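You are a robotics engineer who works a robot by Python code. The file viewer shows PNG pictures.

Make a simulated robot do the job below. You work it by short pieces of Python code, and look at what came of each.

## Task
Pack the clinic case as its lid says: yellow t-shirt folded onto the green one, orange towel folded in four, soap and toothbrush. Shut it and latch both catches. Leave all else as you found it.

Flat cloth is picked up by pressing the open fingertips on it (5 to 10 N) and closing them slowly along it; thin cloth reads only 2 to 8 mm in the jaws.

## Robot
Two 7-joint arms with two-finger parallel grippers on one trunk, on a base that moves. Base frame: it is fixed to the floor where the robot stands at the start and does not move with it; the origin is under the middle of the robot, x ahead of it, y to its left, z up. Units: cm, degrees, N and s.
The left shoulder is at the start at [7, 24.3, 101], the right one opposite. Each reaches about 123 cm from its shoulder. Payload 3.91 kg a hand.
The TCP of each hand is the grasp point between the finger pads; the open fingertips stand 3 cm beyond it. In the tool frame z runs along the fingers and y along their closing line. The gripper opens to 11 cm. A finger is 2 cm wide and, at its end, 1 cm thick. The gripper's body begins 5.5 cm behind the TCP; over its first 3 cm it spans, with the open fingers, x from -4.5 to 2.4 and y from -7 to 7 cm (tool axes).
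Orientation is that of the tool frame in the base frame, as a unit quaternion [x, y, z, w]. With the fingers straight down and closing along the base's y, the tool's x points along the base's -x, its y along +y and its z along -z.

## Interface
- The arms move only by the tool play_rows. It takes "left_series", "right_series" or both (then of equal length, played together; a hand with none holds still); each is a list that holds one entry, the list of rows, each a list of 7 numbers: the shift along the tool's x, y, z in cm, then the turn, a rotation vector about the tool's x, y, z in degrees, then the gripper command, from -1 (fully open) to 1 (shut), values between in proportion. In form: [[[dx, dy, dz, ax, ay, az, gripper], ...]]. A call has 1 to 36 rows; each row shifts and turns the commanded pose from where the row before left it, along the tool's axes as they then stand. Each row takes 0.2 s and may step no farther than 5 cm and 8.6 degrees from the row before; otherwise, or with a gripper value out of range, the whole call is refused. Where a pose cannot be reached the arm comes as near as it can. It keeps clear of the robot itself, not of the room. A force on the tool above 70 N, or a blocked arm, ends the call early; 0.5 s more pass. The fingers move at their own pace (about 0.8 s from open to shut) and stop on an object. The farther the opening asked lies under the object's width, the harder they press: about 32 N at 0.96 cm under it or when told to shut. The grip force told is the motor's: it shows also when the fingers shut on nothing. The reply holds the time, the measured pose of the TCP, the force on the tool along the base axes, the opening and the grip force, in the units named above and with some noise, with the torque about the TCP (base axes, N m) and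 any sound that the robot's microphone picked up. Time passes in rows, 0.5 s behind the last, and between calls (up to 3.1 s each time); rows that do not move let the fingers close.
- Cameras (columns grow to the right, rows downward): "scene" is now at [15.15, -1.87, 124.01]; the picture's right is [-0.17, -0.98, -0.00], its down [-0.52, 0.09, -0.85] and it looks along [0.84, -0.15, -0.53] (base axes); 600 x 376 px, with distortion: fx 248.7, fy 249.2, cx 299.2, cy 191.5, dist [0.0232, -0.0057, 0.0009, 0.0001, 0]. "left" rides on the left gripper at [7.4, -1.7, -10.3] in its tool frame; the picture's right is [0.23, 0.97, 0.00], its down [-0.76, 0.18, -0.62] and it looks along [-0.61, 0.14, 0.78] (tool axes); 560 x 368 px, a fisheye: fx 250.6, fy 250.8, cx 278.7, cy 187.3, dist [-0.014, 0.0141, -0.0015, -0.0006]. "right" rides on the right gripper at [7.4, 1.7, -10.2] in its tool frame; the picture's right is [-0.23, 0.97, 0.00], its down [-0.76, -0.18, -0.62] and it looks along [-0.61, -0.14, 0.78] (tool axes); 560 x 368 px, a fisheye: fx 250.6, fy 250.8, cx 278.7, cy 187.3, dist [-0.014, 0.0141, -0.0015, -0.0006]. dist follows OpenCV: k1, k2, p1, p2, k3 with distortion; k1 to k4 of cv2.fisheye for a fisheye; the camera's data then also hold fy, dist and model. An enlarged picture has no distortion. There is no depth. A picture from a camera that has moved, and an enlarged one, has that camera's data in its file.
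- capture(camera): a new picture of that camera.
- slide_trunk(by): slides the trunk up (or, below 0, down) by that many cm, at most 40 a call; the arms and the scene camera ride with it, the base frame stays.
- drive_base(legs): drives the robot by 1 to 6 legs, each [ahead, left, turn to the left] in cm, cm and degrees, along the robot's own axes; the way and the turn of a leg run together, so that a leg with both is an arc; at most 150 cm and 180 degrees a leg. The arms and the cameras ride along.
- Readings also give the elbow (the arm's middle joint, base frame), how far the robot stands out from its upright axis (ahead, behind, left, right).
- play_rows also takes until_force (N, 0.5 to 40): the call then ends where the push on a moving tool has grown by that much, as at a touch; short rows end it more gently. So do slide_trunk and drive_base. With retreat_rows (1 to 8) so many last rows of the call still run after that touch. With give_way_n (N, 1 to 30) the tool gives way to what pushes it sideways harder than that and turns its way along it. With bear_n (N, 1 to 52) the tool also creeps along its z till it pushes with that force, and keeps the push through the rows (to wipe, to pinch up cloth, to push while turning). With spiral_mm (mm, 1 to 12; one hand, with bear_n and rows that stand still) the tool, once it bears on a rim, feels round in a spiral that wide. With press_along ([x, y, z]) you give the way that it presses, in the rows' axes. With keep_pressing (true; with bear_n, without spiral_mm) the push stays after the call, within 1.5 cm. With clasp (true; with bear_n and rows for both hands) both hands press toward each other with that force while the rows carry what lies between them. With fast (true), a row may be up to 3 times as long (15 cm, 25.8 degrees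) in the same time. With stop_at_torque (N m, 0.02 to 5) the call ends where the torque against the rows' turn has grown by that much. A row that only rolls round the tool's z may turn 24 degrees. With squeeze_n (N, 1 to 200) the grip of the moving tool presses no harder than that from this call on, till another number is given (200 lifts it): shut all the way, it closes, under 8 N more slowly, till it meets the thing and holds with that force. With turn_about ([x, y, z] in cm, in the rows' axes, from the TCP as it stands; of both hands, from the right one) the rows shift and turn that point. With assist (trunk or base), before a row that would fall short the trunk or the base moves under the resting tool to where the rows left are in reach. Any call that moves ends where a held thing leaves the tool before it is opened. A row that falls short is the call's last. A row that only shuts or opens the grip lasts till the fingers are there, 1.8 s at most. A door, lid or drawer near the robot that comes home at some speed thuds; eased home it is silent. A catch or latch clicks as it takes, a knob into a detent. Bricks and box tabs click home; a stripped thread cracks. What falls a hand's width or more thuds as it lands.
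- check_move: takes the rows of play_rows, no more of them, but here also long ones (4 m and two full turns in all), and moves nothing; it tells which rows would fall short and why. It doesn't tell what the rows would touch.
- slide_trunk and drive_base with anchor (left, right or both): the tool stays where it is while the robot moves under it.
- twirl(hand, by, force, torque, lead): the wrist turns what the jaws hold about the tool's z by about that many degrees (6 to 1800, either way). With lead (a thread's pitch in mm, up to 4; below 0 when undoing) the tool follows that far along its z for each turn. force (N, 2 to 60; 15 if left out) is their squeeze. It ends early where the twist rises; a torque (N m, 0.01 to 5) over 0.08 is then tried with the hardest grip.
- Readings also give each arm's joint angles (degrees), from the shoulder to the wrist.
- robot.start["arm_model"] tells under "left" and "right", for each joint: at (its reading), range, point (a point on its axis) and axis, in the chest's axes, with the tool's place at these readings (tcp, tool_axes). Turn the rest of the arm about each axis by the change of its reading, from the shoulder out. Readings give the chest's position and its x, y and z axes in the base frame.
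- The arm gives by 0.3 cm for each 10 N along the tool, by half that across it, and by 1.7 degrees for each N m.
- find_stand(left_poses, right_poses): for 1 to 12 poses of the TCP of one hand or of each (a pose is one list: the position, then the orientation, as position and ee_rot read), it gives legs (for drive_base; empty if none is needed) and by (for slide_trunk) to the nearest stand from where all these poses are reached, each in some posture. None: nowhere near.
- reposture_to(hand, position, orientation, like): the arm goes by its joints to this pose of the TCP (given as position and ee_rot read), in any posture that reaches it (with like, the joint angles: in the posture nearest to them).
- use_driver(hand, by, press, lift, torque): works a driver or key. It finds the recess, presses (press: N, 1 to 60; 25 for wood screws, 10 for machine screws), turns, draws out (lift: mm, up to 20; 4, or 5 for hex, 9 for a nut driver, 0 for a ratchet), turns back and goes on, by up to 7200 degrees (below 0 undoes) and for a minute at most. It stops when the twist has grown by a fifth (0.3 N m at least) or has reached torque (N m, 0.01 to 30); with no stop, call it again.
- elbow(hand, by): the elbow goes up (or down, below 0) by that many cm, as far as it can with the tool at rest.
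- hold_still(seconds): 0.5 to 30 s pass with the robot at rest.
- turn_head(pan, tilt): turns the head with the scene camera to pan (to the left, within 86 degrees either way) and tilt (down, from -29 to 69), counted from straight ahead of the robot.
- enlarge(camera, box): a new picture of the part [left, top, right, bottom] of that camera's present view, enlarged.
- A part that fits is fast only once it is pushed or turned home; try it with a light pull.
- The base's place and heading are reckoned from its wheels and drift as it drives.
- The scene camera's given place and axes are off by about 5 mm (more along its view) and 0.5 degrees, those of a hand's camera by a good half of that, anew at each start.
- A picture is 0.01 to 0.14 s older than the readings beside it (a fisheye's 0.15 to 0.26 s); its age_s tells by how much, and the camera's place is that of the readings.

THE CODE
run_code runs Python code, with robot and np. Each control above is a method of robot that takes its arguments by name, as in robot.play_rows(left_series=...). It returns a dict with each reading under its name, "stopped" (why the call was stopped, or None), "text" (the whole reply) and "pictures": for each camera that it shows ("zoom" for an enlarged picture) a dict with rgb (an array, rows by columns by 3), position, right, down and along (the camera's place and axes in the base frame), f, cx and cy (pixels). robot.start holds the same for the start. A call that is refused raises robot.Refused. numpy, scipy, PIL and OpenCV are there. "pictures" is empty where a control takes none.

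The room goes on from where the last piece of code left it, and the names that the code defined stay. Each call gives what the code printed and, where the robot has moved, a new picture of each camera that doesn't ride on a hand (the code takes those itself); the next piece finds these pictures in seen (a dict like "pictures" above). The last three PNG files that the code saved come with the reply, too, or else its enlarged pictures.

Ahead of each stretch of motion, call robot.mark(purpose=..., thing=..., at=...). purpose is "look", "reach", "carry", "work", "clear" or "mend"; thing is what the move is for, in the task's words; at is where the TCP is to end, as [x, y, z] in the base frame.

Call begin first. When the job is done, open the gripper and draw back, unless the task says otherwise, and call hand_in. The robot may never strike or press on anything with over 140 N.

Request:
begin()

```text
The code runs in /workdir/runs/start0.
time_s: 0.0
left_position: [69.25, 10.91, 97.54]
left_ee_rot: [0.0, 1.0, 0.001, 0.0]
left_ft_force: [0.0, 0.0, 0.0]
left_torque: [0.0, 0.0, 0.0]
left_gripper_width: 10.99
left_gripper_force: 0.0
left_joint angles: [100.1, 40.8, -84.3, 111.5, -78.7, 98.3, -108.1]
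left_elbow: [49.6, 56.8, 109.0]
right_position: [58.78, -45.01, 98.79]
right_ee_rot: [0.001, 1.0, 0.001, 0.0]
right_ft_force: [0.0, 0.0, 0.0]
right_torque: [0.0, 0.0, 0.0]
right_gripper_width: 10.99
right_gripper_force: 0.0
right_joint angles: [130.7, 77.0, -114.5, 121.4, -74.9, 98.3, -136.3]
right_elbow: [19.8, -76.2, 110.0]
trunk travel left (down, up): [-45.5, 48.5]
robot x, y, heading: [-0.01, 0.05, -0.1]
stands out: [75.0, 27.0, 65.0, 85.0]
chest position: [0.82, -0.21, 100.97]
chest axes: [[1.0, 0.0001, -0.0081], [-0.0001, 1.0, 0.0021], [0.0081, -0.0021, 1.0]]
head pan, tilt: [-10.0, 31.3]
at 0 s; pictures: scene
```

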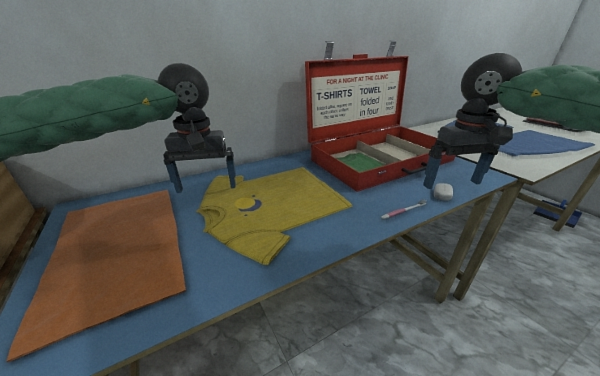

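```python
from PIL import Image
import json
print({k:(v if k!='pictures' else None) for k,v in robot.start.items() if k!='text'})
s=robot.start['pictures']['scene']
print({k:v for k,v in s.items() if k!='rgb'})
r=robot.enlarge(camera='scene',box=[295,35,425,145]); Image.fromarray(r['pictures']['zoom']['rgb']).save('a.png')
print({k:v for k,v in r['pictures']['zoom'].items() if k!='rgb'}, r['pictures']['zoom']['rgb'].shape)
r=robot.enlarge(camera='scene',box=[300,110,480,230]); Image.fromarray(r['pictures']['zoom']['rgb']).save('b.png')
r=robot.enlarge(camera='scene',box=[180,150,370,280]); Image.fromarray(r['pictures']['zoom']['rgb']).save('c.png')
```

```text
{'stopped': None, 'time_s': 0.0, 'left_position': [69.25, 10.91, 97.54], 'left_ee_rot': [0.0, 1.0, 0.001, 0.0], 'left_ft_force': [0.0, 0.0, 0.0], 'left_torque': [0.0, 0.0, 0.0], 'left_gripper_width': 10.99, 'left_gripper_force': 0.0, 'left_joint angles': [100.1, 40.8, -84.3, 111.5, -78.7, 98.3, -108.1], 'left_elbow': [49.6, 56.8, 109.0], 'right_position': [58.78, -45.01, 98.79], 'right_ee_rot': [0.001, 1.0, 0.001, 0.0], 'right_ft_force': [0.0, 0.0, 0.0], 'right_torque': [0.0, 0.0, 0.0], 'right_gripper_width': 10.99, 'right_gripper_force': 0.0, 'right_joint angles': [130.7, 77.0, -114.5, 121.4, -74.9, 98.3, -136.3], 'right_elbow': [19.8, -76.2, 110.0], 'trunk travel left (down, up)': [-45.5, 48.5], 'robot x, y, heading': [-0.01, 0.05, -0.1], 'stands out': [75.0, 27.0, 65.0, 85.0], 'chest position': [0.82, -0.21, 100.97], 'chest axes': [[1.0, 0.0001, -0.0081], [-0.0001, 1.0, 0.0021], [0.0081, -0.0021, 1.0]], 'head pan, tilt': [-10.0, 31.3], 'pictures': None, 'arm_model': {'left': {'at': [100.12, 40.84, -84.34, 111.52, -78.66, 98.32, -108.13], 'range': [[-66.0, 170.0], [-23.0, 147.0], [-147.0, 147.0], [2.0, 144.0], [-164.0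, 164.0], [-115.0, 115.0], [-172.0, 172.0]], 'point': [[6.18, 15.8, 0.09], [6.18, 24.46, 0.07], [18.25, 35.08, 2.3], [48.71, 57.05, 8.32], [57.0, 43.27, 11.52], [67.37, 11.37, 16.7], [67.46, 11.35, 11.2]], 'axis': [[0.0, -1.0, 0.0021], [-0.1836, 0.0021, 0.983], [-0.7436, -0.6543, -0.1375], [0.2461, -0.0766, -0.9662], [-0.3055, 0.9399, -0.1524], [0.9503, 0.3111, 0.0139], [-0.0156, 0.003, 0.9999]], 'slides': [False, False, False, False, False, False, False], 'tcp': [67.67, 11.31, -2.3], 'tool_axes': [[-0.9999, 0.0001, -0.0156], [0.0001, 1.0, -0.003], [0.0156, -0.003, -0.9999]]}, 'right': {'at': [130.72, 76.96, -114.46, 121.36, -74.88, 98.31, -136.32], 'range': [[-66.0, 170.0], [-23.0, 147.0], [-147.0, 147.0], [2.0, 144.0], [-164.0, 164.0], [-115.0, 115.0], [-172.0, 172.0]], 'point': [[6.18, -15.37, 0.16], [6.18, -24.04, 0.17], [8.94, -39.84, 2.62], [18.85, -75.94, 9.33], [32.62, -67.73, 12.79], [56.86, -44.55, 18.01], [56.95, -44.57, 12.51]], 'axis': [[0.0, -1.0, 0.0021], [0.6585, -0.0016, -0.7526], [0.1697, -0.9739, 0.1506], [-0.2958, 0.0954, 0.9505], [0.7143, 0.6827, 0.1538], [-0.6894, 0.7243, -0.0128], [0.0156, -0.0028, -0.9999]], 'slides': [False, False, False, False, False, False, False], 'tcp': [57.16, -44.6, -0.99], 'tool_axes': [[-0.9999, 0.0016, -0.0156], [0.0016, 1.0, -0.0027], [0.0156, -0.0028, -0.9999]]}}}
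{'position': array([ 15.15,  -1.87, 124.01]), 'right': array([-1.735e-01, -9.848e-01, -7.000e-04]), 'down': array([-0.518 ,  0.0918, -0.8504]), 'along': array([ 0.8376, -0.1472, -0.5261]), 'f': 248.7, 'cx': 299.2, 'cy': 191.5, 'fy': 249.2, 'dist': array([ 0.0232, -0.0057,  0.0009,  0.0001,  0.    ]), 'model': 'radial', 'age_s': 0.036}
{'position': array([ 15.15,  -1.87, 124.01]), 'right': array([-1.735e-01, -9.848e-01, -7.000e-04]), 'down': array([-0.518 ,  0.0918, -0.8504]), 'along': array([ 0.8376, -0.1472, -0.5261]), 'f': 859.3, 'cx': 91.1, 'cy': 536.1, 'age_s': 0.036} (377, 600, 3)
at 0 s; pictures: a.png, b.png, c.png
```

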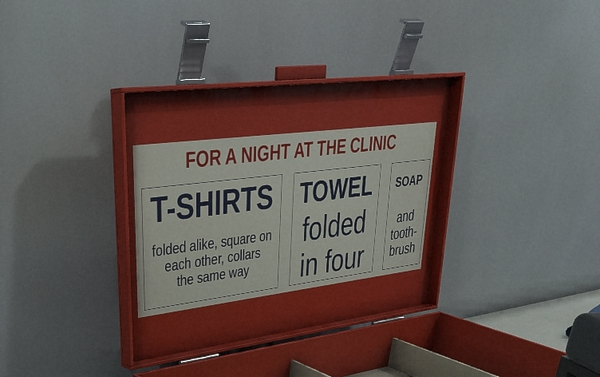

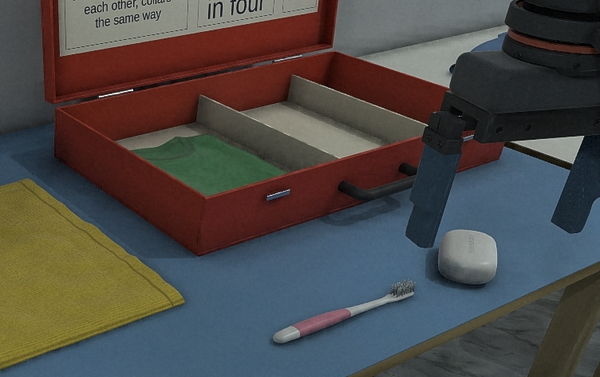

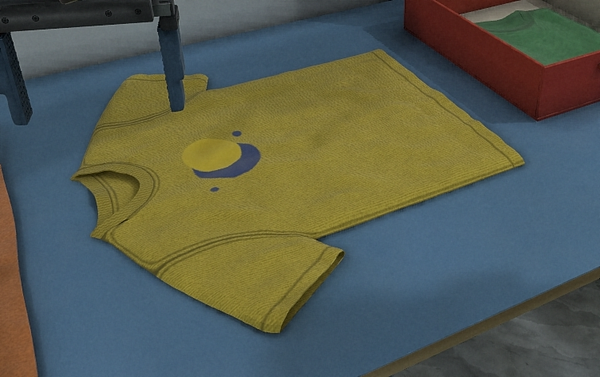

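```python
P0={}
for c in ['left','right','scene']:
    r=robot.capture(camera=c); P0[c]=r['pictures'][c]
    print({k:v for k,v in P0[c].items() if k!='rgb'})
Image.fromarray(P0['left']['rgb']).resize((1120,736),Image.LANCZOS).save('a.png')
Image.fromarray(P0['right']['rgb']).resize((1120,736),Image.LANCZOS).save('b.png')
Image.fromarray(P0['scene']['rgb']).resize((1500,940),Image.LANCZOS).save('c.png')
```

```text
{'position': array([ 61.93,   9.18, 107.79]), 'right': array([-2.284e-01,  9.735e-01,  2.000e-04]), 'down': array([0.7611, 0.1784, 0.6236]), 'along': array([ 0.6071,  0.1427, -0.7817]), 'f': 250.6, 'cx': 278.7, 'cy': 187.3, 'fy': 250.8, 'dist': array([-0.014 ,  0.0141, -0.0015, -0.0006]), 'model': 'fisheye', 'age_s': 0.17}
{'position': array([ 51.43, -43.35, 109.11]), 'right': array([2.277e-01, 9.737e-01, 4.000e-04]), 'down': array([ 0.7613, -0.1782,  0.6234]), 'along': array([ 0.6072, -0.1416, -0.7819]), 'f': 250.6, 'cx': 278.7, 'cy': 187.3, 'fy': 250.8, 'dist': array([-0.014 ,  0.0141, -0.0015, -0.0006]), 'model': 'fisheye', 'age_s': 0.184}
{'position': array([ 15.15,  -1.87, 124.01]), 'right': array([-1.735e-01, -9.848e-01, -7.000e-04]), 'down': array([-0.518 ,  0.0918, -0.8504]), 'along': array([ 0.8376, -0.1472, -0.5261]), 'f': 248.7, 'cx': 299.2, 'cy': 191.5, 'fy': 249.2, 'dist': array([ 0.0232, -0.0057,  0.0009,  0.0001,  0.    ]), 'model': 'radial', 'age_s': 0.036}
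at 0 s; pictures: a.png, b.png, c.png
```

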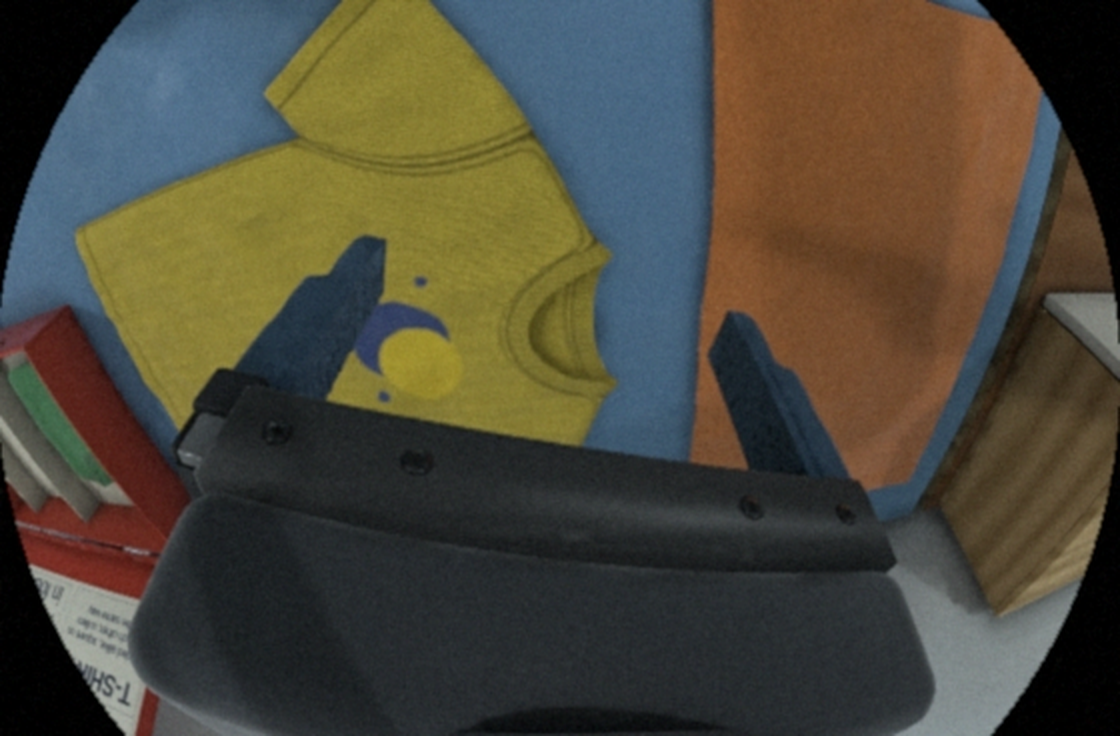

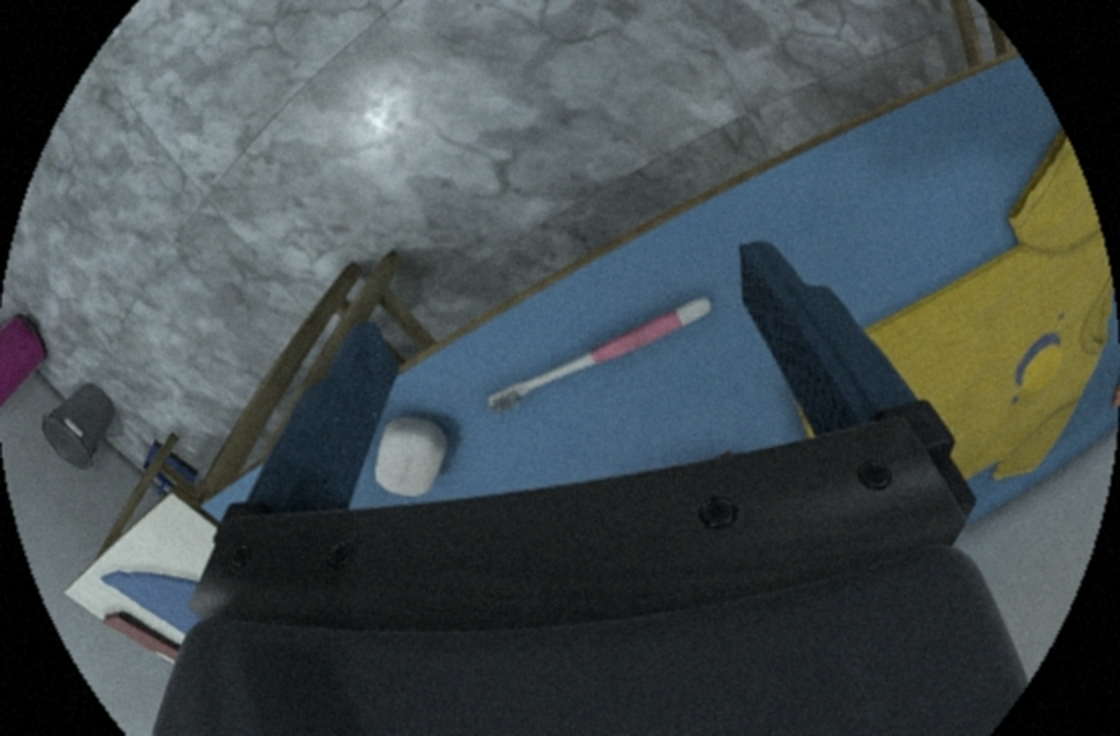

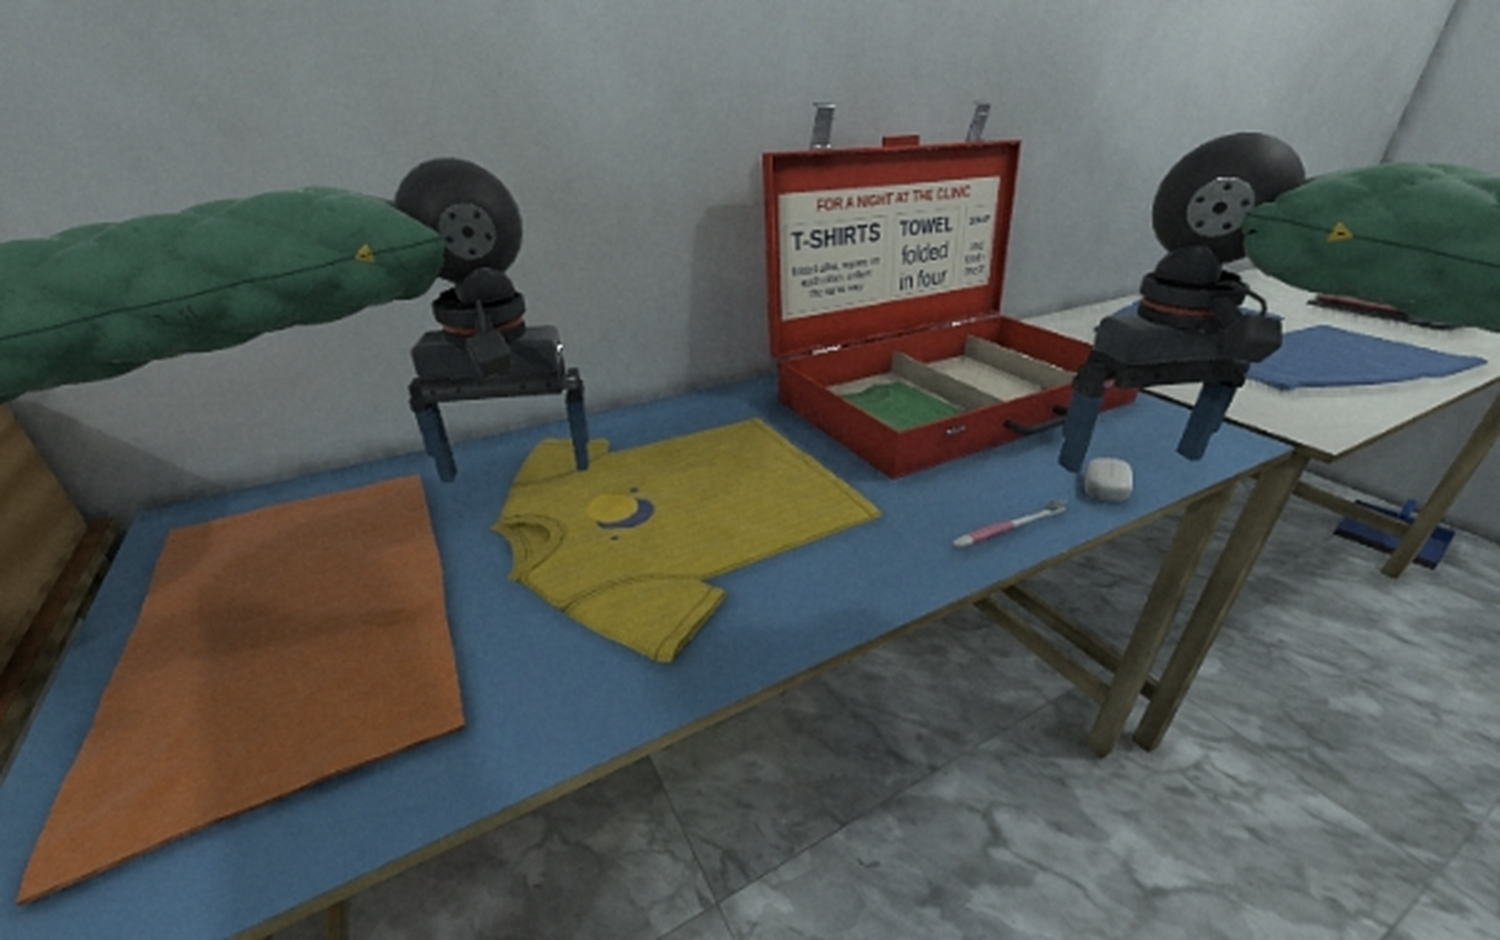

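```python
import cv2
from scipy.spatial.transform import Rotation as Rot
np.set_printoptions(precision=2,suppress=True,linewidth=160)
def Kof(p): return np.array([[p['f'],0,p['cx']],[0,p.get('fy',p['f']),p['cy']],[0,0,1.]])
def Rc(p):
    M=np.array([p['right'],p['down'],p['along']],float).T
    U,S,Vt=np.linalg.svd(M); return U@Vt
def ray(p,u,v):
    pt=np.array([[[u,v]]],float); K=Kof(p)
    m=p.get('model')
    if m=='fisheye': x=cv2.fisheye.undistortPoints(pt,K,np.array(p['dist'],float))[0,0]
    elif m=='radial': x=cv2.undistortPoints(pt,K,np.array(p['dist'],float))[0,0]
    else: x=np.array([(u-p['cx'])/p['f'],(v-p['cy'])/p['f']])
    d=Rc(p)@np.array([x[0],x[1],1.]); return np.array(p['position'],float),d/np.linalg.norm(d)
def onz(p,u,v,z):
    o,d=ray(p,u,v); return o+d*(z-o[2])/d[2]
def proj(p,X):
    X=np.asarray(X,float).reshape(-1,3); Y=(X-p['position'])@Rc(p); m=p.get('model')
    if m=='fisheye':
        r=np.hypot(Y[:,0],Y[:,1])+1e-9; th=np.arctan2(r,Y[:,2]); k=p['dist']
        td=th*(1+k[0]*th**2+k[1]*th**4+k[2]*th**6+k[3]*th**8)
        x=Y[:,0]/r*td; y=Y[:,1]/r*td
        bad=th>1.5
    else:
        z=np.maximum(Y[:,2],1e-6); x=Y[:,0]/z; y=Y[:,1]/z; bad=(Y[:,2]<1e-3)|(x*x+y*y>3.5)
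        if m=='radial':
            k1,k2,p1,p2,k3=p['dist']; r2=x*x+y*y; f=1+k1*r2+k2*r2**2+k3*r2**3
            x,y=x*f+2*p1*x*y+p2*(r2+2*x*x), y*f+p1*(r2+2*y*y)+2*p2*x*y
    uv=np.stack([p['f']*x+p['cx'],p.get('fy',p['f'])*y+p['cy']],1); uv[bad]=-1000
    return uv
def tri(*obs):
    A=np.zeros((3,3));b=np.zeros(3); L=[]
    for p,u,v in obs:
        o,d=ray(p,u,v); M=np.eye(3)-np.outer(d,d); A+=M;b+=M@o; L.append((o,M))
    X=np.linalg.solve(A,b); return X,[round(float(np.linalg.norm(M@(X-o))),2) for o,M in L]
S,L,R=P0['scene'],P0['left'],P0['right']
def sc(u,v): return (S,(u+.5)/2.5-.5,(v+.5)/2.5-.5)
def h(p,u,v): return (p,(u+.5)/2-.5,(v+.5)/2-.5)
print('hem near',tri(sc(880,515),h(L,77,233),h(R,866,329)))
print('sleeve',tri(sc(726,592),h(L,265,95),h(R,1009,219)))
print('dot',tri(sc(614,538),h(L,420,282),h(R,1061,316)))
print('dot2',tri(sc(634,490),h(L,384,397),h(R,1016,400)))
print('collar',tri(sc(510,578),h(L,611,257)))
print('collar',tri(sc(490,528),h(L,615,383)))
print('brush',tri(sc(953,544),h(R,710,304)))
print('brush',tri(sc(1066,505),h(R,488,402)))
print('soap',tri(sc(1108,472),h(R,410,460)))
```

```text
hem near (array([ 74.79, -26.14,  81.22]), [2.61, 2.44, 1.68])
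sleeve (array([67.12, -8.17, 78.07]), [0.84, 0.3, 0.64])
dot (array([78.37,  3.88, 78.92]), [1.0, 0.35, 0.73])
dot2 (array([89.55,  1.4 , 78.68]), [1.17, 0.27, 0.91])
collar (array([75.83, 16.23, 75.35]), [0.1, 0.1])
collar (array([87.08, 20.2 , 75.06]), [0.12, 0.12])
brush (array([ 71.2 , -36.75,  77.5 ]), [0.68, 0.68])
brush (array([ 77.28, -55.97,  76.85]), [0.64, 0.64])
soap (array([ 81.73, -65.12,  78.27]), [0.44, 0.44])
at 0 s; pictures: none, as the robot has not moved
```

```python
def top(p,z,xr=(30,130),yr=(-110,70),res=6,grid=10):
    xs=np.arange(xr[1],xr[0],-1/res); ys=np.arange(yr[1],yr[0],-1/res)
    X,Y=np.meshgrid(xs,ys,indexing='ij')
    uv=proj(p,np.stack([X.ravel(),Y.ravel(),np.full(X.size,z)],1)).astype(np.float32)
    im=cv2.remap(np.ascontiguousarray(p['rgb']),uv[:,0].reshape(X.shape),uv[:,1].reshape(X.shape),cv2.INTER_CUBIC)
    im=np.clip(im.astype(float)*1.3,0,255).astype(np.uint8)
    if grid:
        ov=im.copy()
        for x in range(int(np.ceil(xr[0]/grid))*grid,int(xr[1])+1,grid):
            r=int(round((xr[1]-x)*res)); cv2.line(ov,(0,r),(im.shape[1],r),(255,255,255),1)
        for y in range(int(np.ceil(yr[0]/grid))*grid,int(yr[1])+1,grid):
            c=int(round((yr[1]-y)*res)); cv2.line(ov,(c,0),(c,im.shape[0]),(255,255,255),1)
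        im=cv2.addWeighted(im,.75,ov,.25,0)
        for x in range(int(np.ceil(xr[0]/grid))*grid,int(xr[1])+1,grid):
            r=int(round((xr[1]-x)*res)); cv2.putText(im,str(x),(2,r-2),0,.4,(255,255,255),1)
        for y in range(int(np.ceil(yr[0]/grid))*grid,int(yr[1])+1,grid):
            c=int(round((yr[1]-y)*res)); cv2.putText(im,str(y),(c+2,12),0,.4,(255,255,255),1)
    return im
def save(im,n): Image.fromarray(im).save(n)
print('hem near',tri(sc(880,515),h(L,77,233)))
print('sleeve',tri(sc(726,592),h(L,265,95)))
print('dot',tri(sc(614,538),h(L,420,282)))
print('dot2',tri(sc(634,490),h(L,384,397)))
print('dot',tri(sc(614,538),h(R,1061,316)))
print('dot2',tri(sc(634,490),h(R,1016,400)))
save(top(S,75.5,xr=(20,140),yr=(-120,80)),'a.png')
save(top(L,75.5,xr=(20,140),yr=(-120,80)),'b.png')
save(top(R,75.5,xr=(20,140),yr=(-120,80)),'c.png')
```

```text
hem near (array([ 79.49, -31.15,  76.67]), [0.52, 0.52])
sleeve (array([67.46, -8.69, 76.92]), [0.31, 0.31])
dot (array([79.75,  3.66, 76.89]), [0.33, 0.33])
dot2 (array([92.04,  1.04, 76.09]), [0.41, 0.41])
dot (array([78.17,  3.92, 78.87]), [0.85, 0.85])
dot2 (array([89.29,  1.32, 78.7 ]), [1.04, 1.04])
at 0 s; pictures: a.png, b.png, c.png
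```

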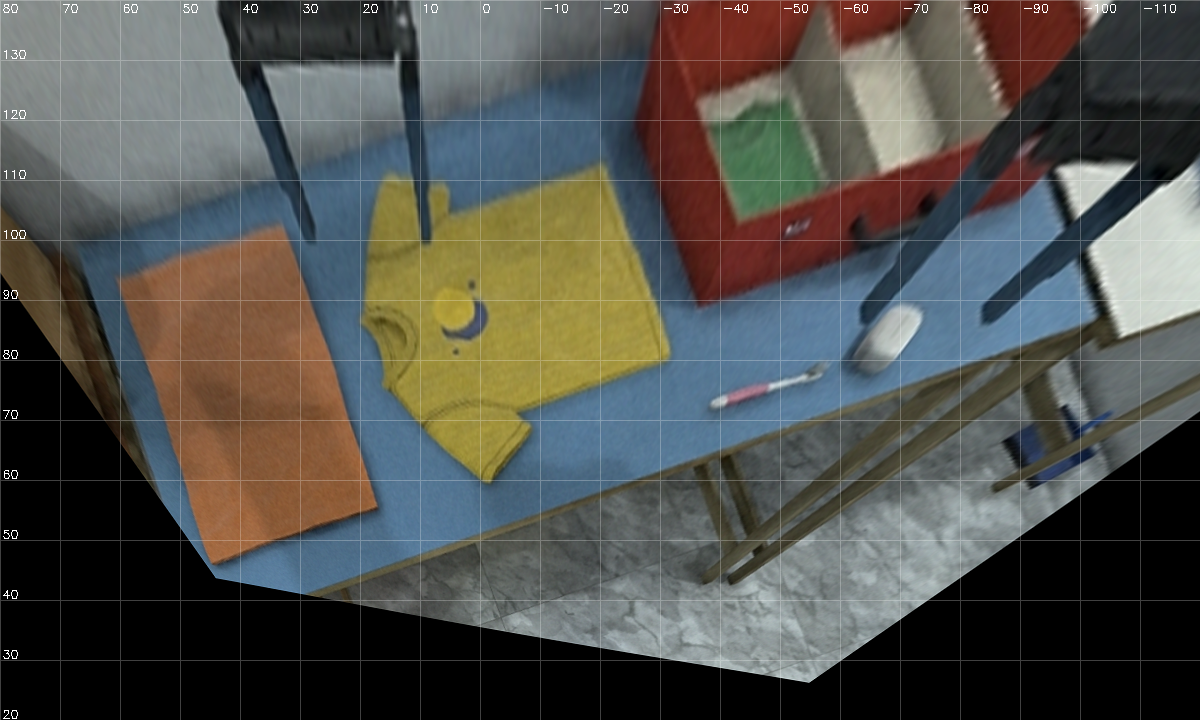

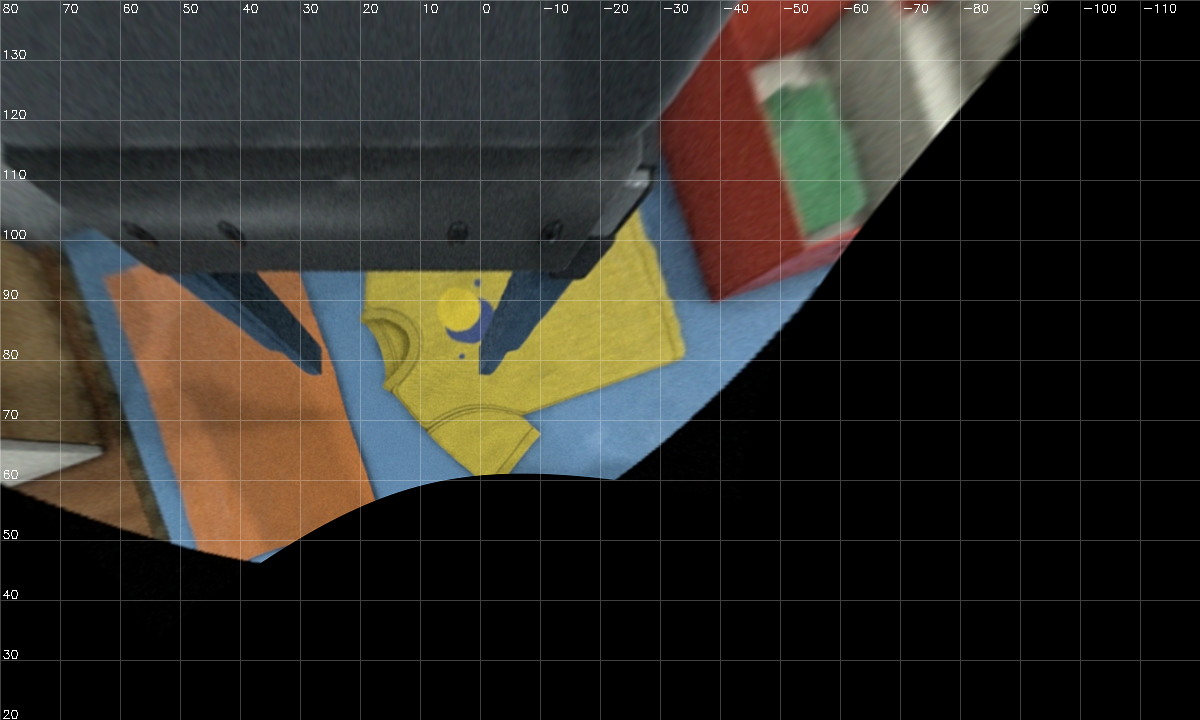

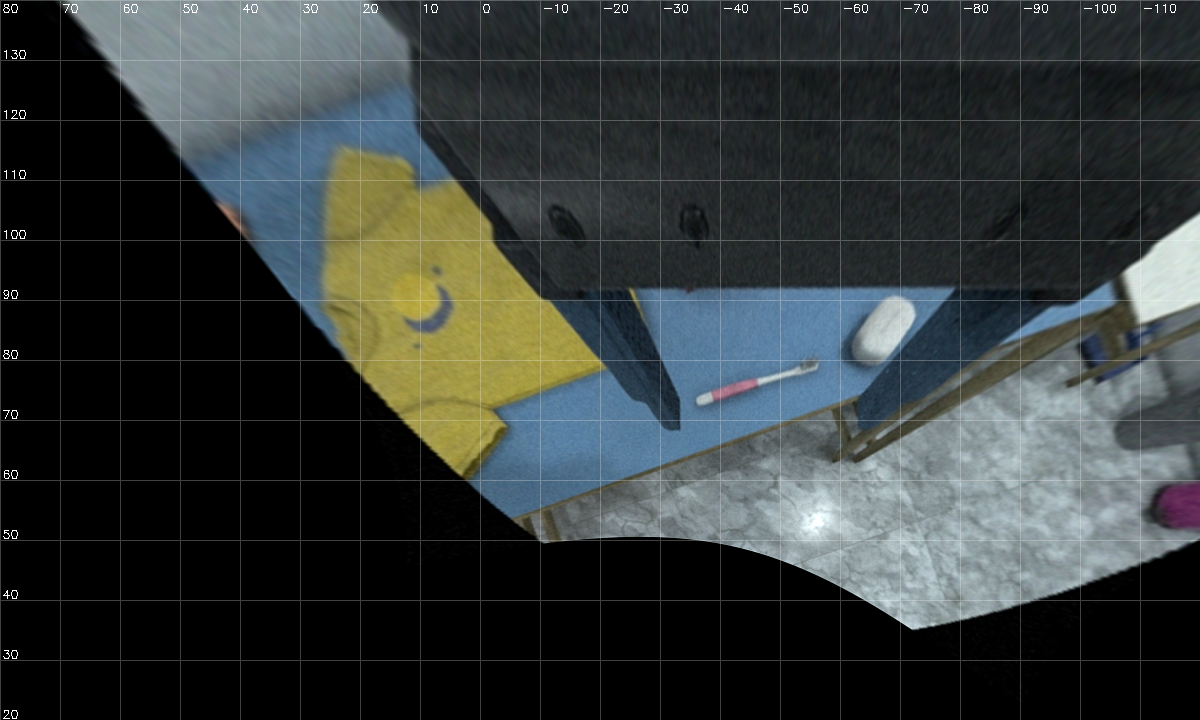

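```python
def zoom(cam,box,name=None,scale=2):
    p=robot.enlarge(camera=cam,box=[int(b) for b in box])['pictures']['zoom']
    if name:
        im=Image.fromarray(np.clip(p['rgb']*1.35,0,255).astype(np.uint8)); im.resize((im.width*scale,im.height*scale),Image.LANCZOS).save(name)
    return p
Z1=zoom('scene',[320,135,410,191],'a.png')
Z2=zoom('scene',[315,35,405,91],'b.png')
Z3=zoom('left',[0,140,110,300],'c.png')
```

```text
at 0 s; pictures: a.png, b.png, c.png
```

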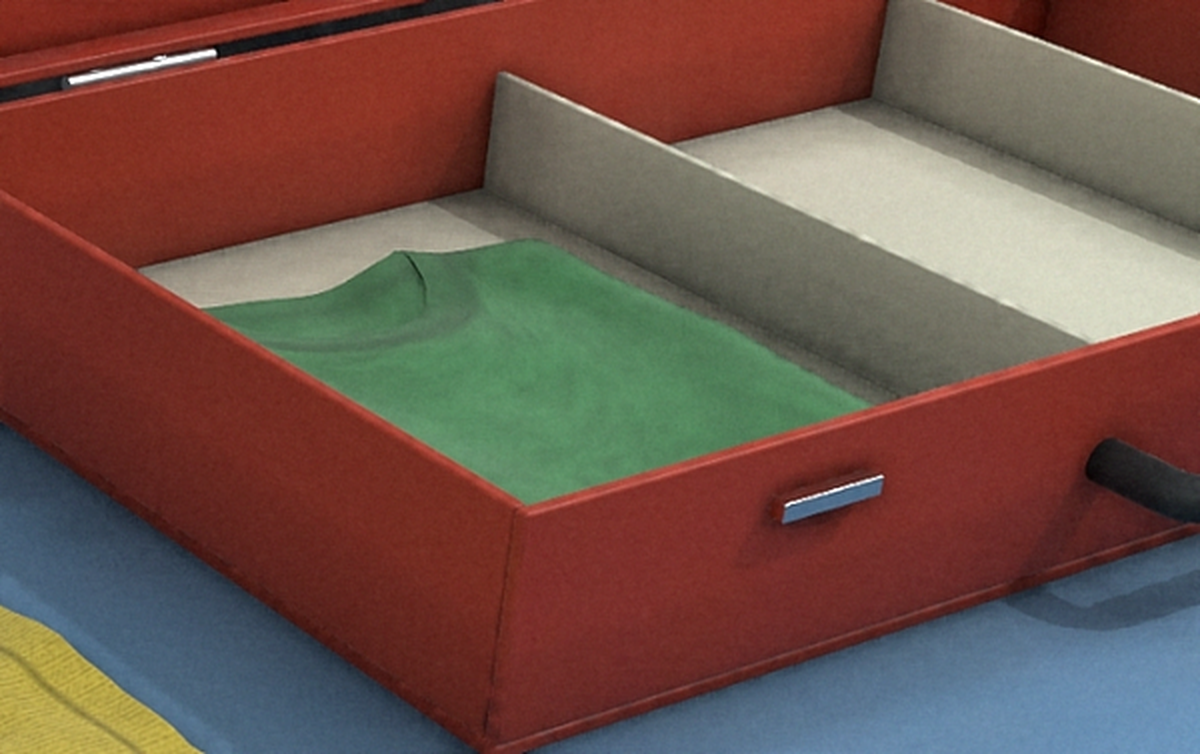

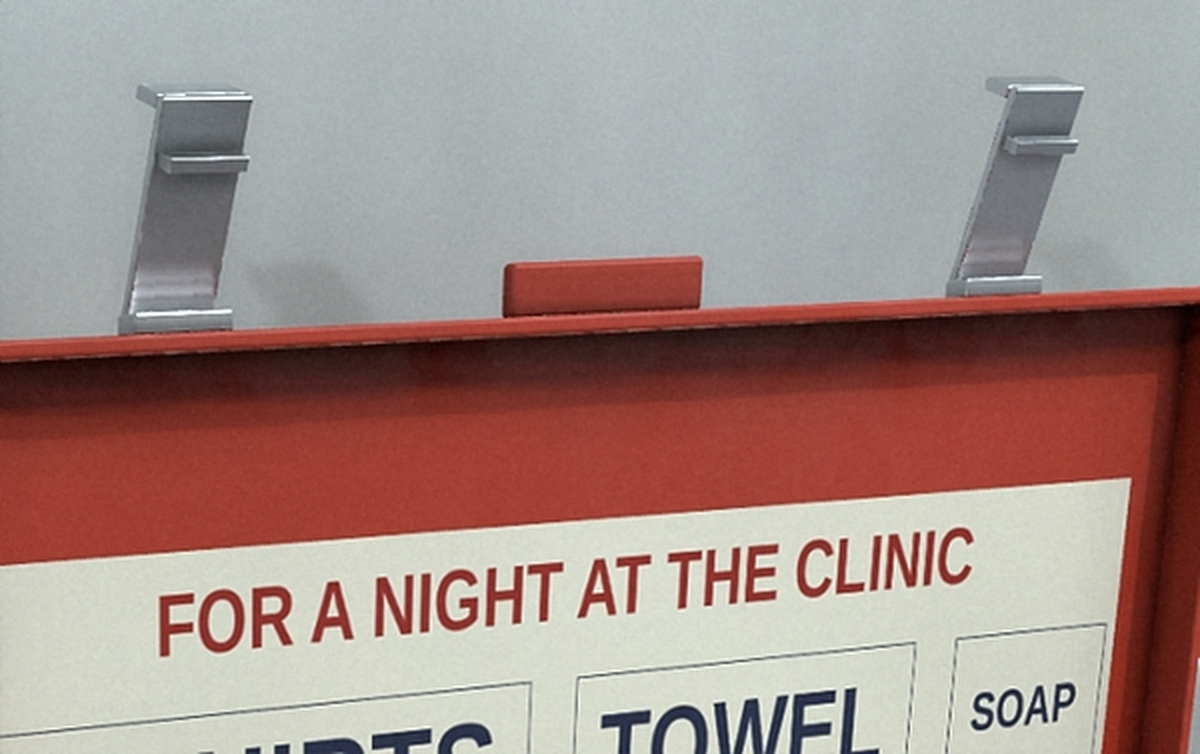

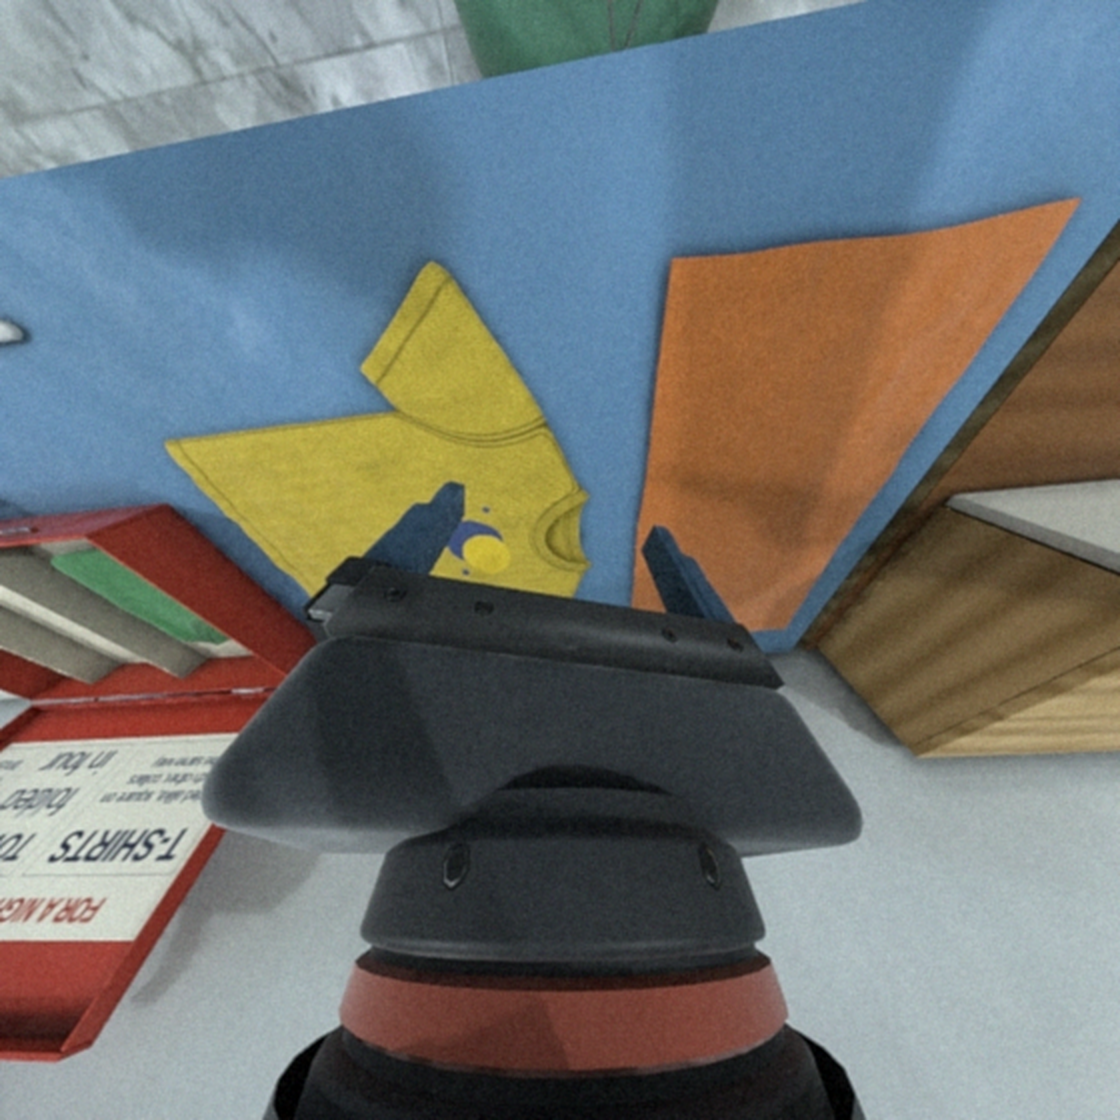

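```python
def tiles(cam,boxes):
    return [robot.enlarge(camera=cam,box=[int(x) for x in b])['pictures']['zoom'] for b in boxes]
TH=np.radians(18.6); EU=np.array([np.cos(TH),np.sin(TH),0]); EV=np.array([-np.sin(TH),np.cos(TH),0]); EZ=np.array([0,0,1.])
def W(u,v,z): return u*EU+v*EV+z*EZ
def UV(X): X=np.asarray(X,float); return np.array([X@EU,X@EV,X[2]])
def mos(ps,z,ur,vr,res=10,grid=5,gain=1.4):
    if isinstance(ps,dict): ps=[ps]
    us=np.arange(ur[1],ur[0],-1/res); vs=np.arange(vr[1],vr[0],-1/res)
    U,V=np.meshgrid(us,vs,indexing='ij'); X=U.reshape(-1,1)*EU+V.reshape(-1,1)*EV+z*EZ
    acc=np.zeros(U.shape+(3,)); ws=np.zeros(U.shape)
    for p in ps:
        uv=proj(p,X).astype(np.float32); H,Wd=p['rgb'].shape[:2]
        a=uv[:,0].reshape(U.shape); b=uv[:,1].reshape(U.shape)
        w=np.clip(np.minimum(np.minimum(a,Wd-1-a),np.minimum(b,H-1-b)),0,30)*p['f']**2
        acc+=cv2.remap(np.ascontiguousarray(p['rgb']),a,b,cv2.INTER_CUBIC)*w[...,None]; ws+=w
    im=np.clip(acc/np.maximum(ws,1e-6)[...,None]*gain,0,255).astype(np.uint8)
    if grid:
        ov=im.copy(); G1=range(int(np.ceil(ur[0]/grid))*grid,int(ur[1])+1,grid); G2=range(int(np.ceil(vr[0]/grid))*grid,int(vr[1])+1,grid)
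        for x in G1: r=int(round((ur[1]-x)*res)); cv2.line(ov,(0,r),(im.shape[1],r),(255,255,255),1)
        for y in G2: c=int(round((vr[1]-y)*res)); cv2.line(ov,(c,0),(c,im.shape[0]),(255,255,255),1)
        im=cv2.addWeighted(im,.78,ov,.22,0)
        for x in G1: r=int(round((ur[1]-x)*res)); cv2.putText(im,str(x),(2,r-2),0,.4,(255,255,255),1)
        for y in G2: c=int(round((vr[1]-y)*res)); cv2.putText(im,str(y),(c+2,12),0,.4,(255,255,255),1)
    return im
T0=tiles('scene',[[x,y,x+150,y+94] for x in (0,130,260,390) for y in (110,190,275) if not (x>=260 and y==275)])
save(mos(T0,76.5,(40,125),(-65,45),res=11),'a.png')
save(mos(T0,76.5,(40,125),(-130,-40),res=11),'b.png')
```

```text
at 0 s; pictures: a.png, b.png
```

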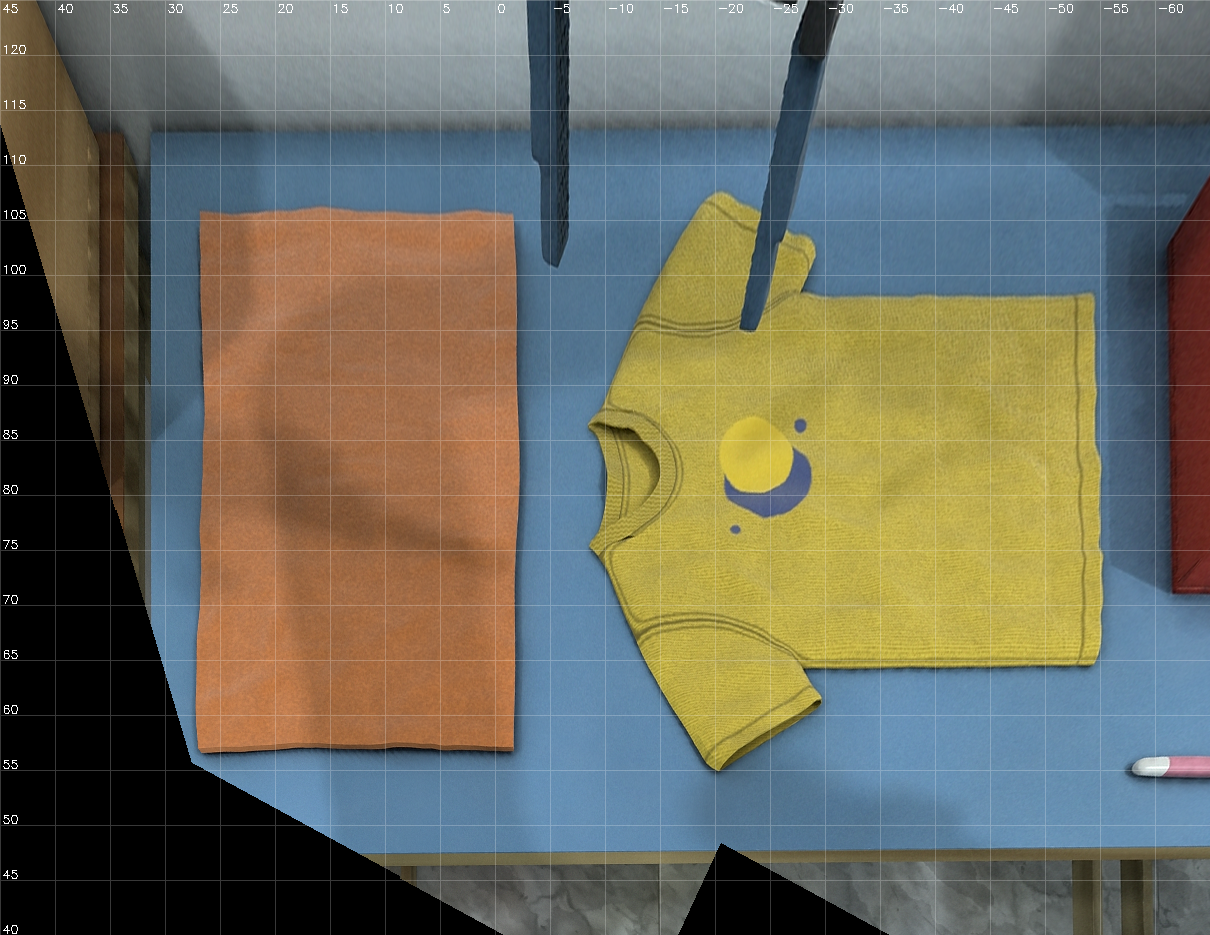

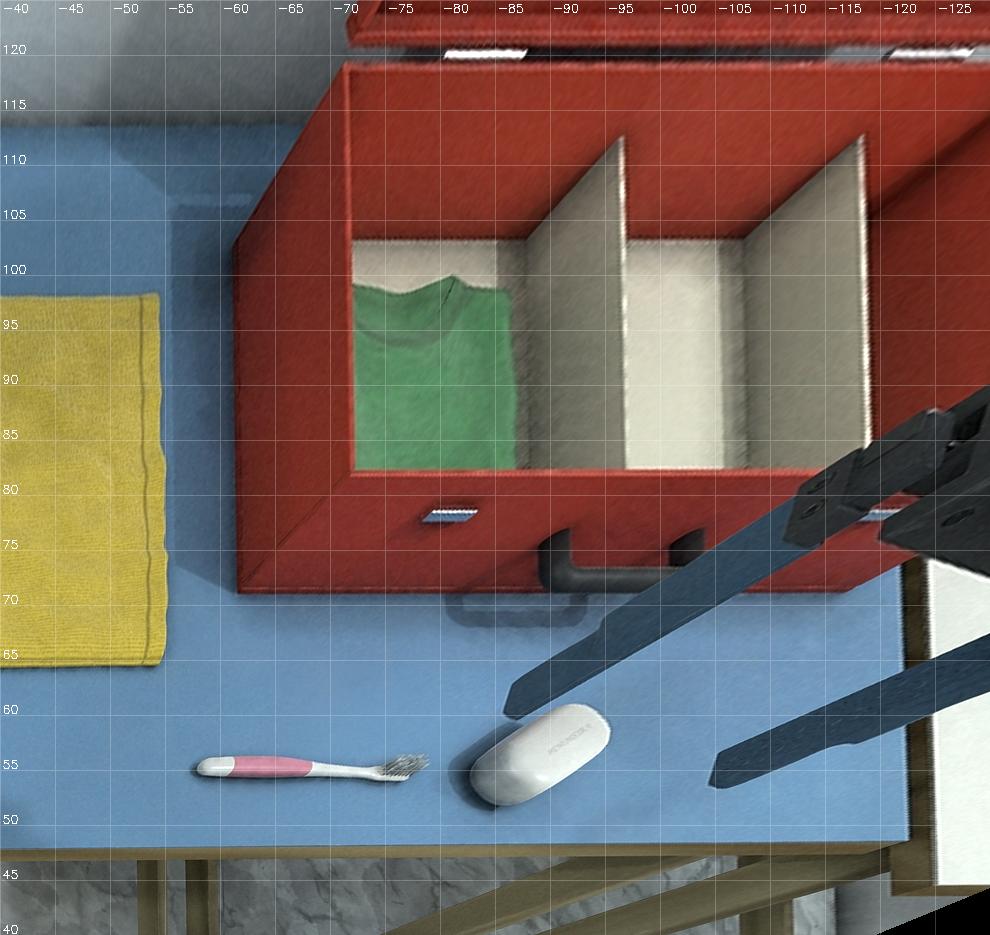

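```python
def quat(cam_az,tilt_y=0,tilt_x=0):
    # tool pointing down, tool x (camera side) at azimuth cam_az in the table frame; then tilts about own y / x
    a=np.radians(cam_az)+TH
    x=np.array([np.cos(a),np.sin(a),0]); z=np.array([0,0,-1.]); y=np.cross(z,x)
    return Rot.from_matrix(np.array([x,y,z]).T)*Rot.from_euler('y',tilt_y,degrees=True)*Rot.from_euler('x',tilt_x,degrees=True)
def pose(u,v,z,R): return [float(a) for a in W(u,v,z)]+[float(a) for a in R.as_quat()]
r=robot.find_stand(left_poses=[pose(59,-22,80,quat(-90)),pose(80,-22,130,quat(-90)),pose(64,-52,130,quat(0)),pose(64,-8,80,quat(0))],
                   right_poses=[pose(67,-52,80,quat(90)),pose(80,-52,122,quat(90)),pose(95,-52,122,quat(180)),pose(95,-15,80,quat(180))])
print(r['text'] if isinstance(r,dict) and 'text' in r else r)
za=zoom('scene',[150,120,240,205],'a.png'); zb=zoom('scene',[410,135,500,200],'b.png')
for p,hand in((za,'left'),(zb,'right')):
    c=np.array(robot.start[hand+'_position']); Rr=Rot.from_quat(robot.start[hand+'_ee_rot'])
    print(hand,[ (proj(p,c+Rr.apply([0,s*6,3]))[0]*2).round(0) for s in (-1,1)])
```

```text
legs: [[22.5, 0.0, 0.0]]
by: 20.0
left [array([928., 547.]), array([460., 586.])]
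right [array([821., 502.]), array([281., 552.])]
at 0 s; pictures: scene, a.png, b.png
```

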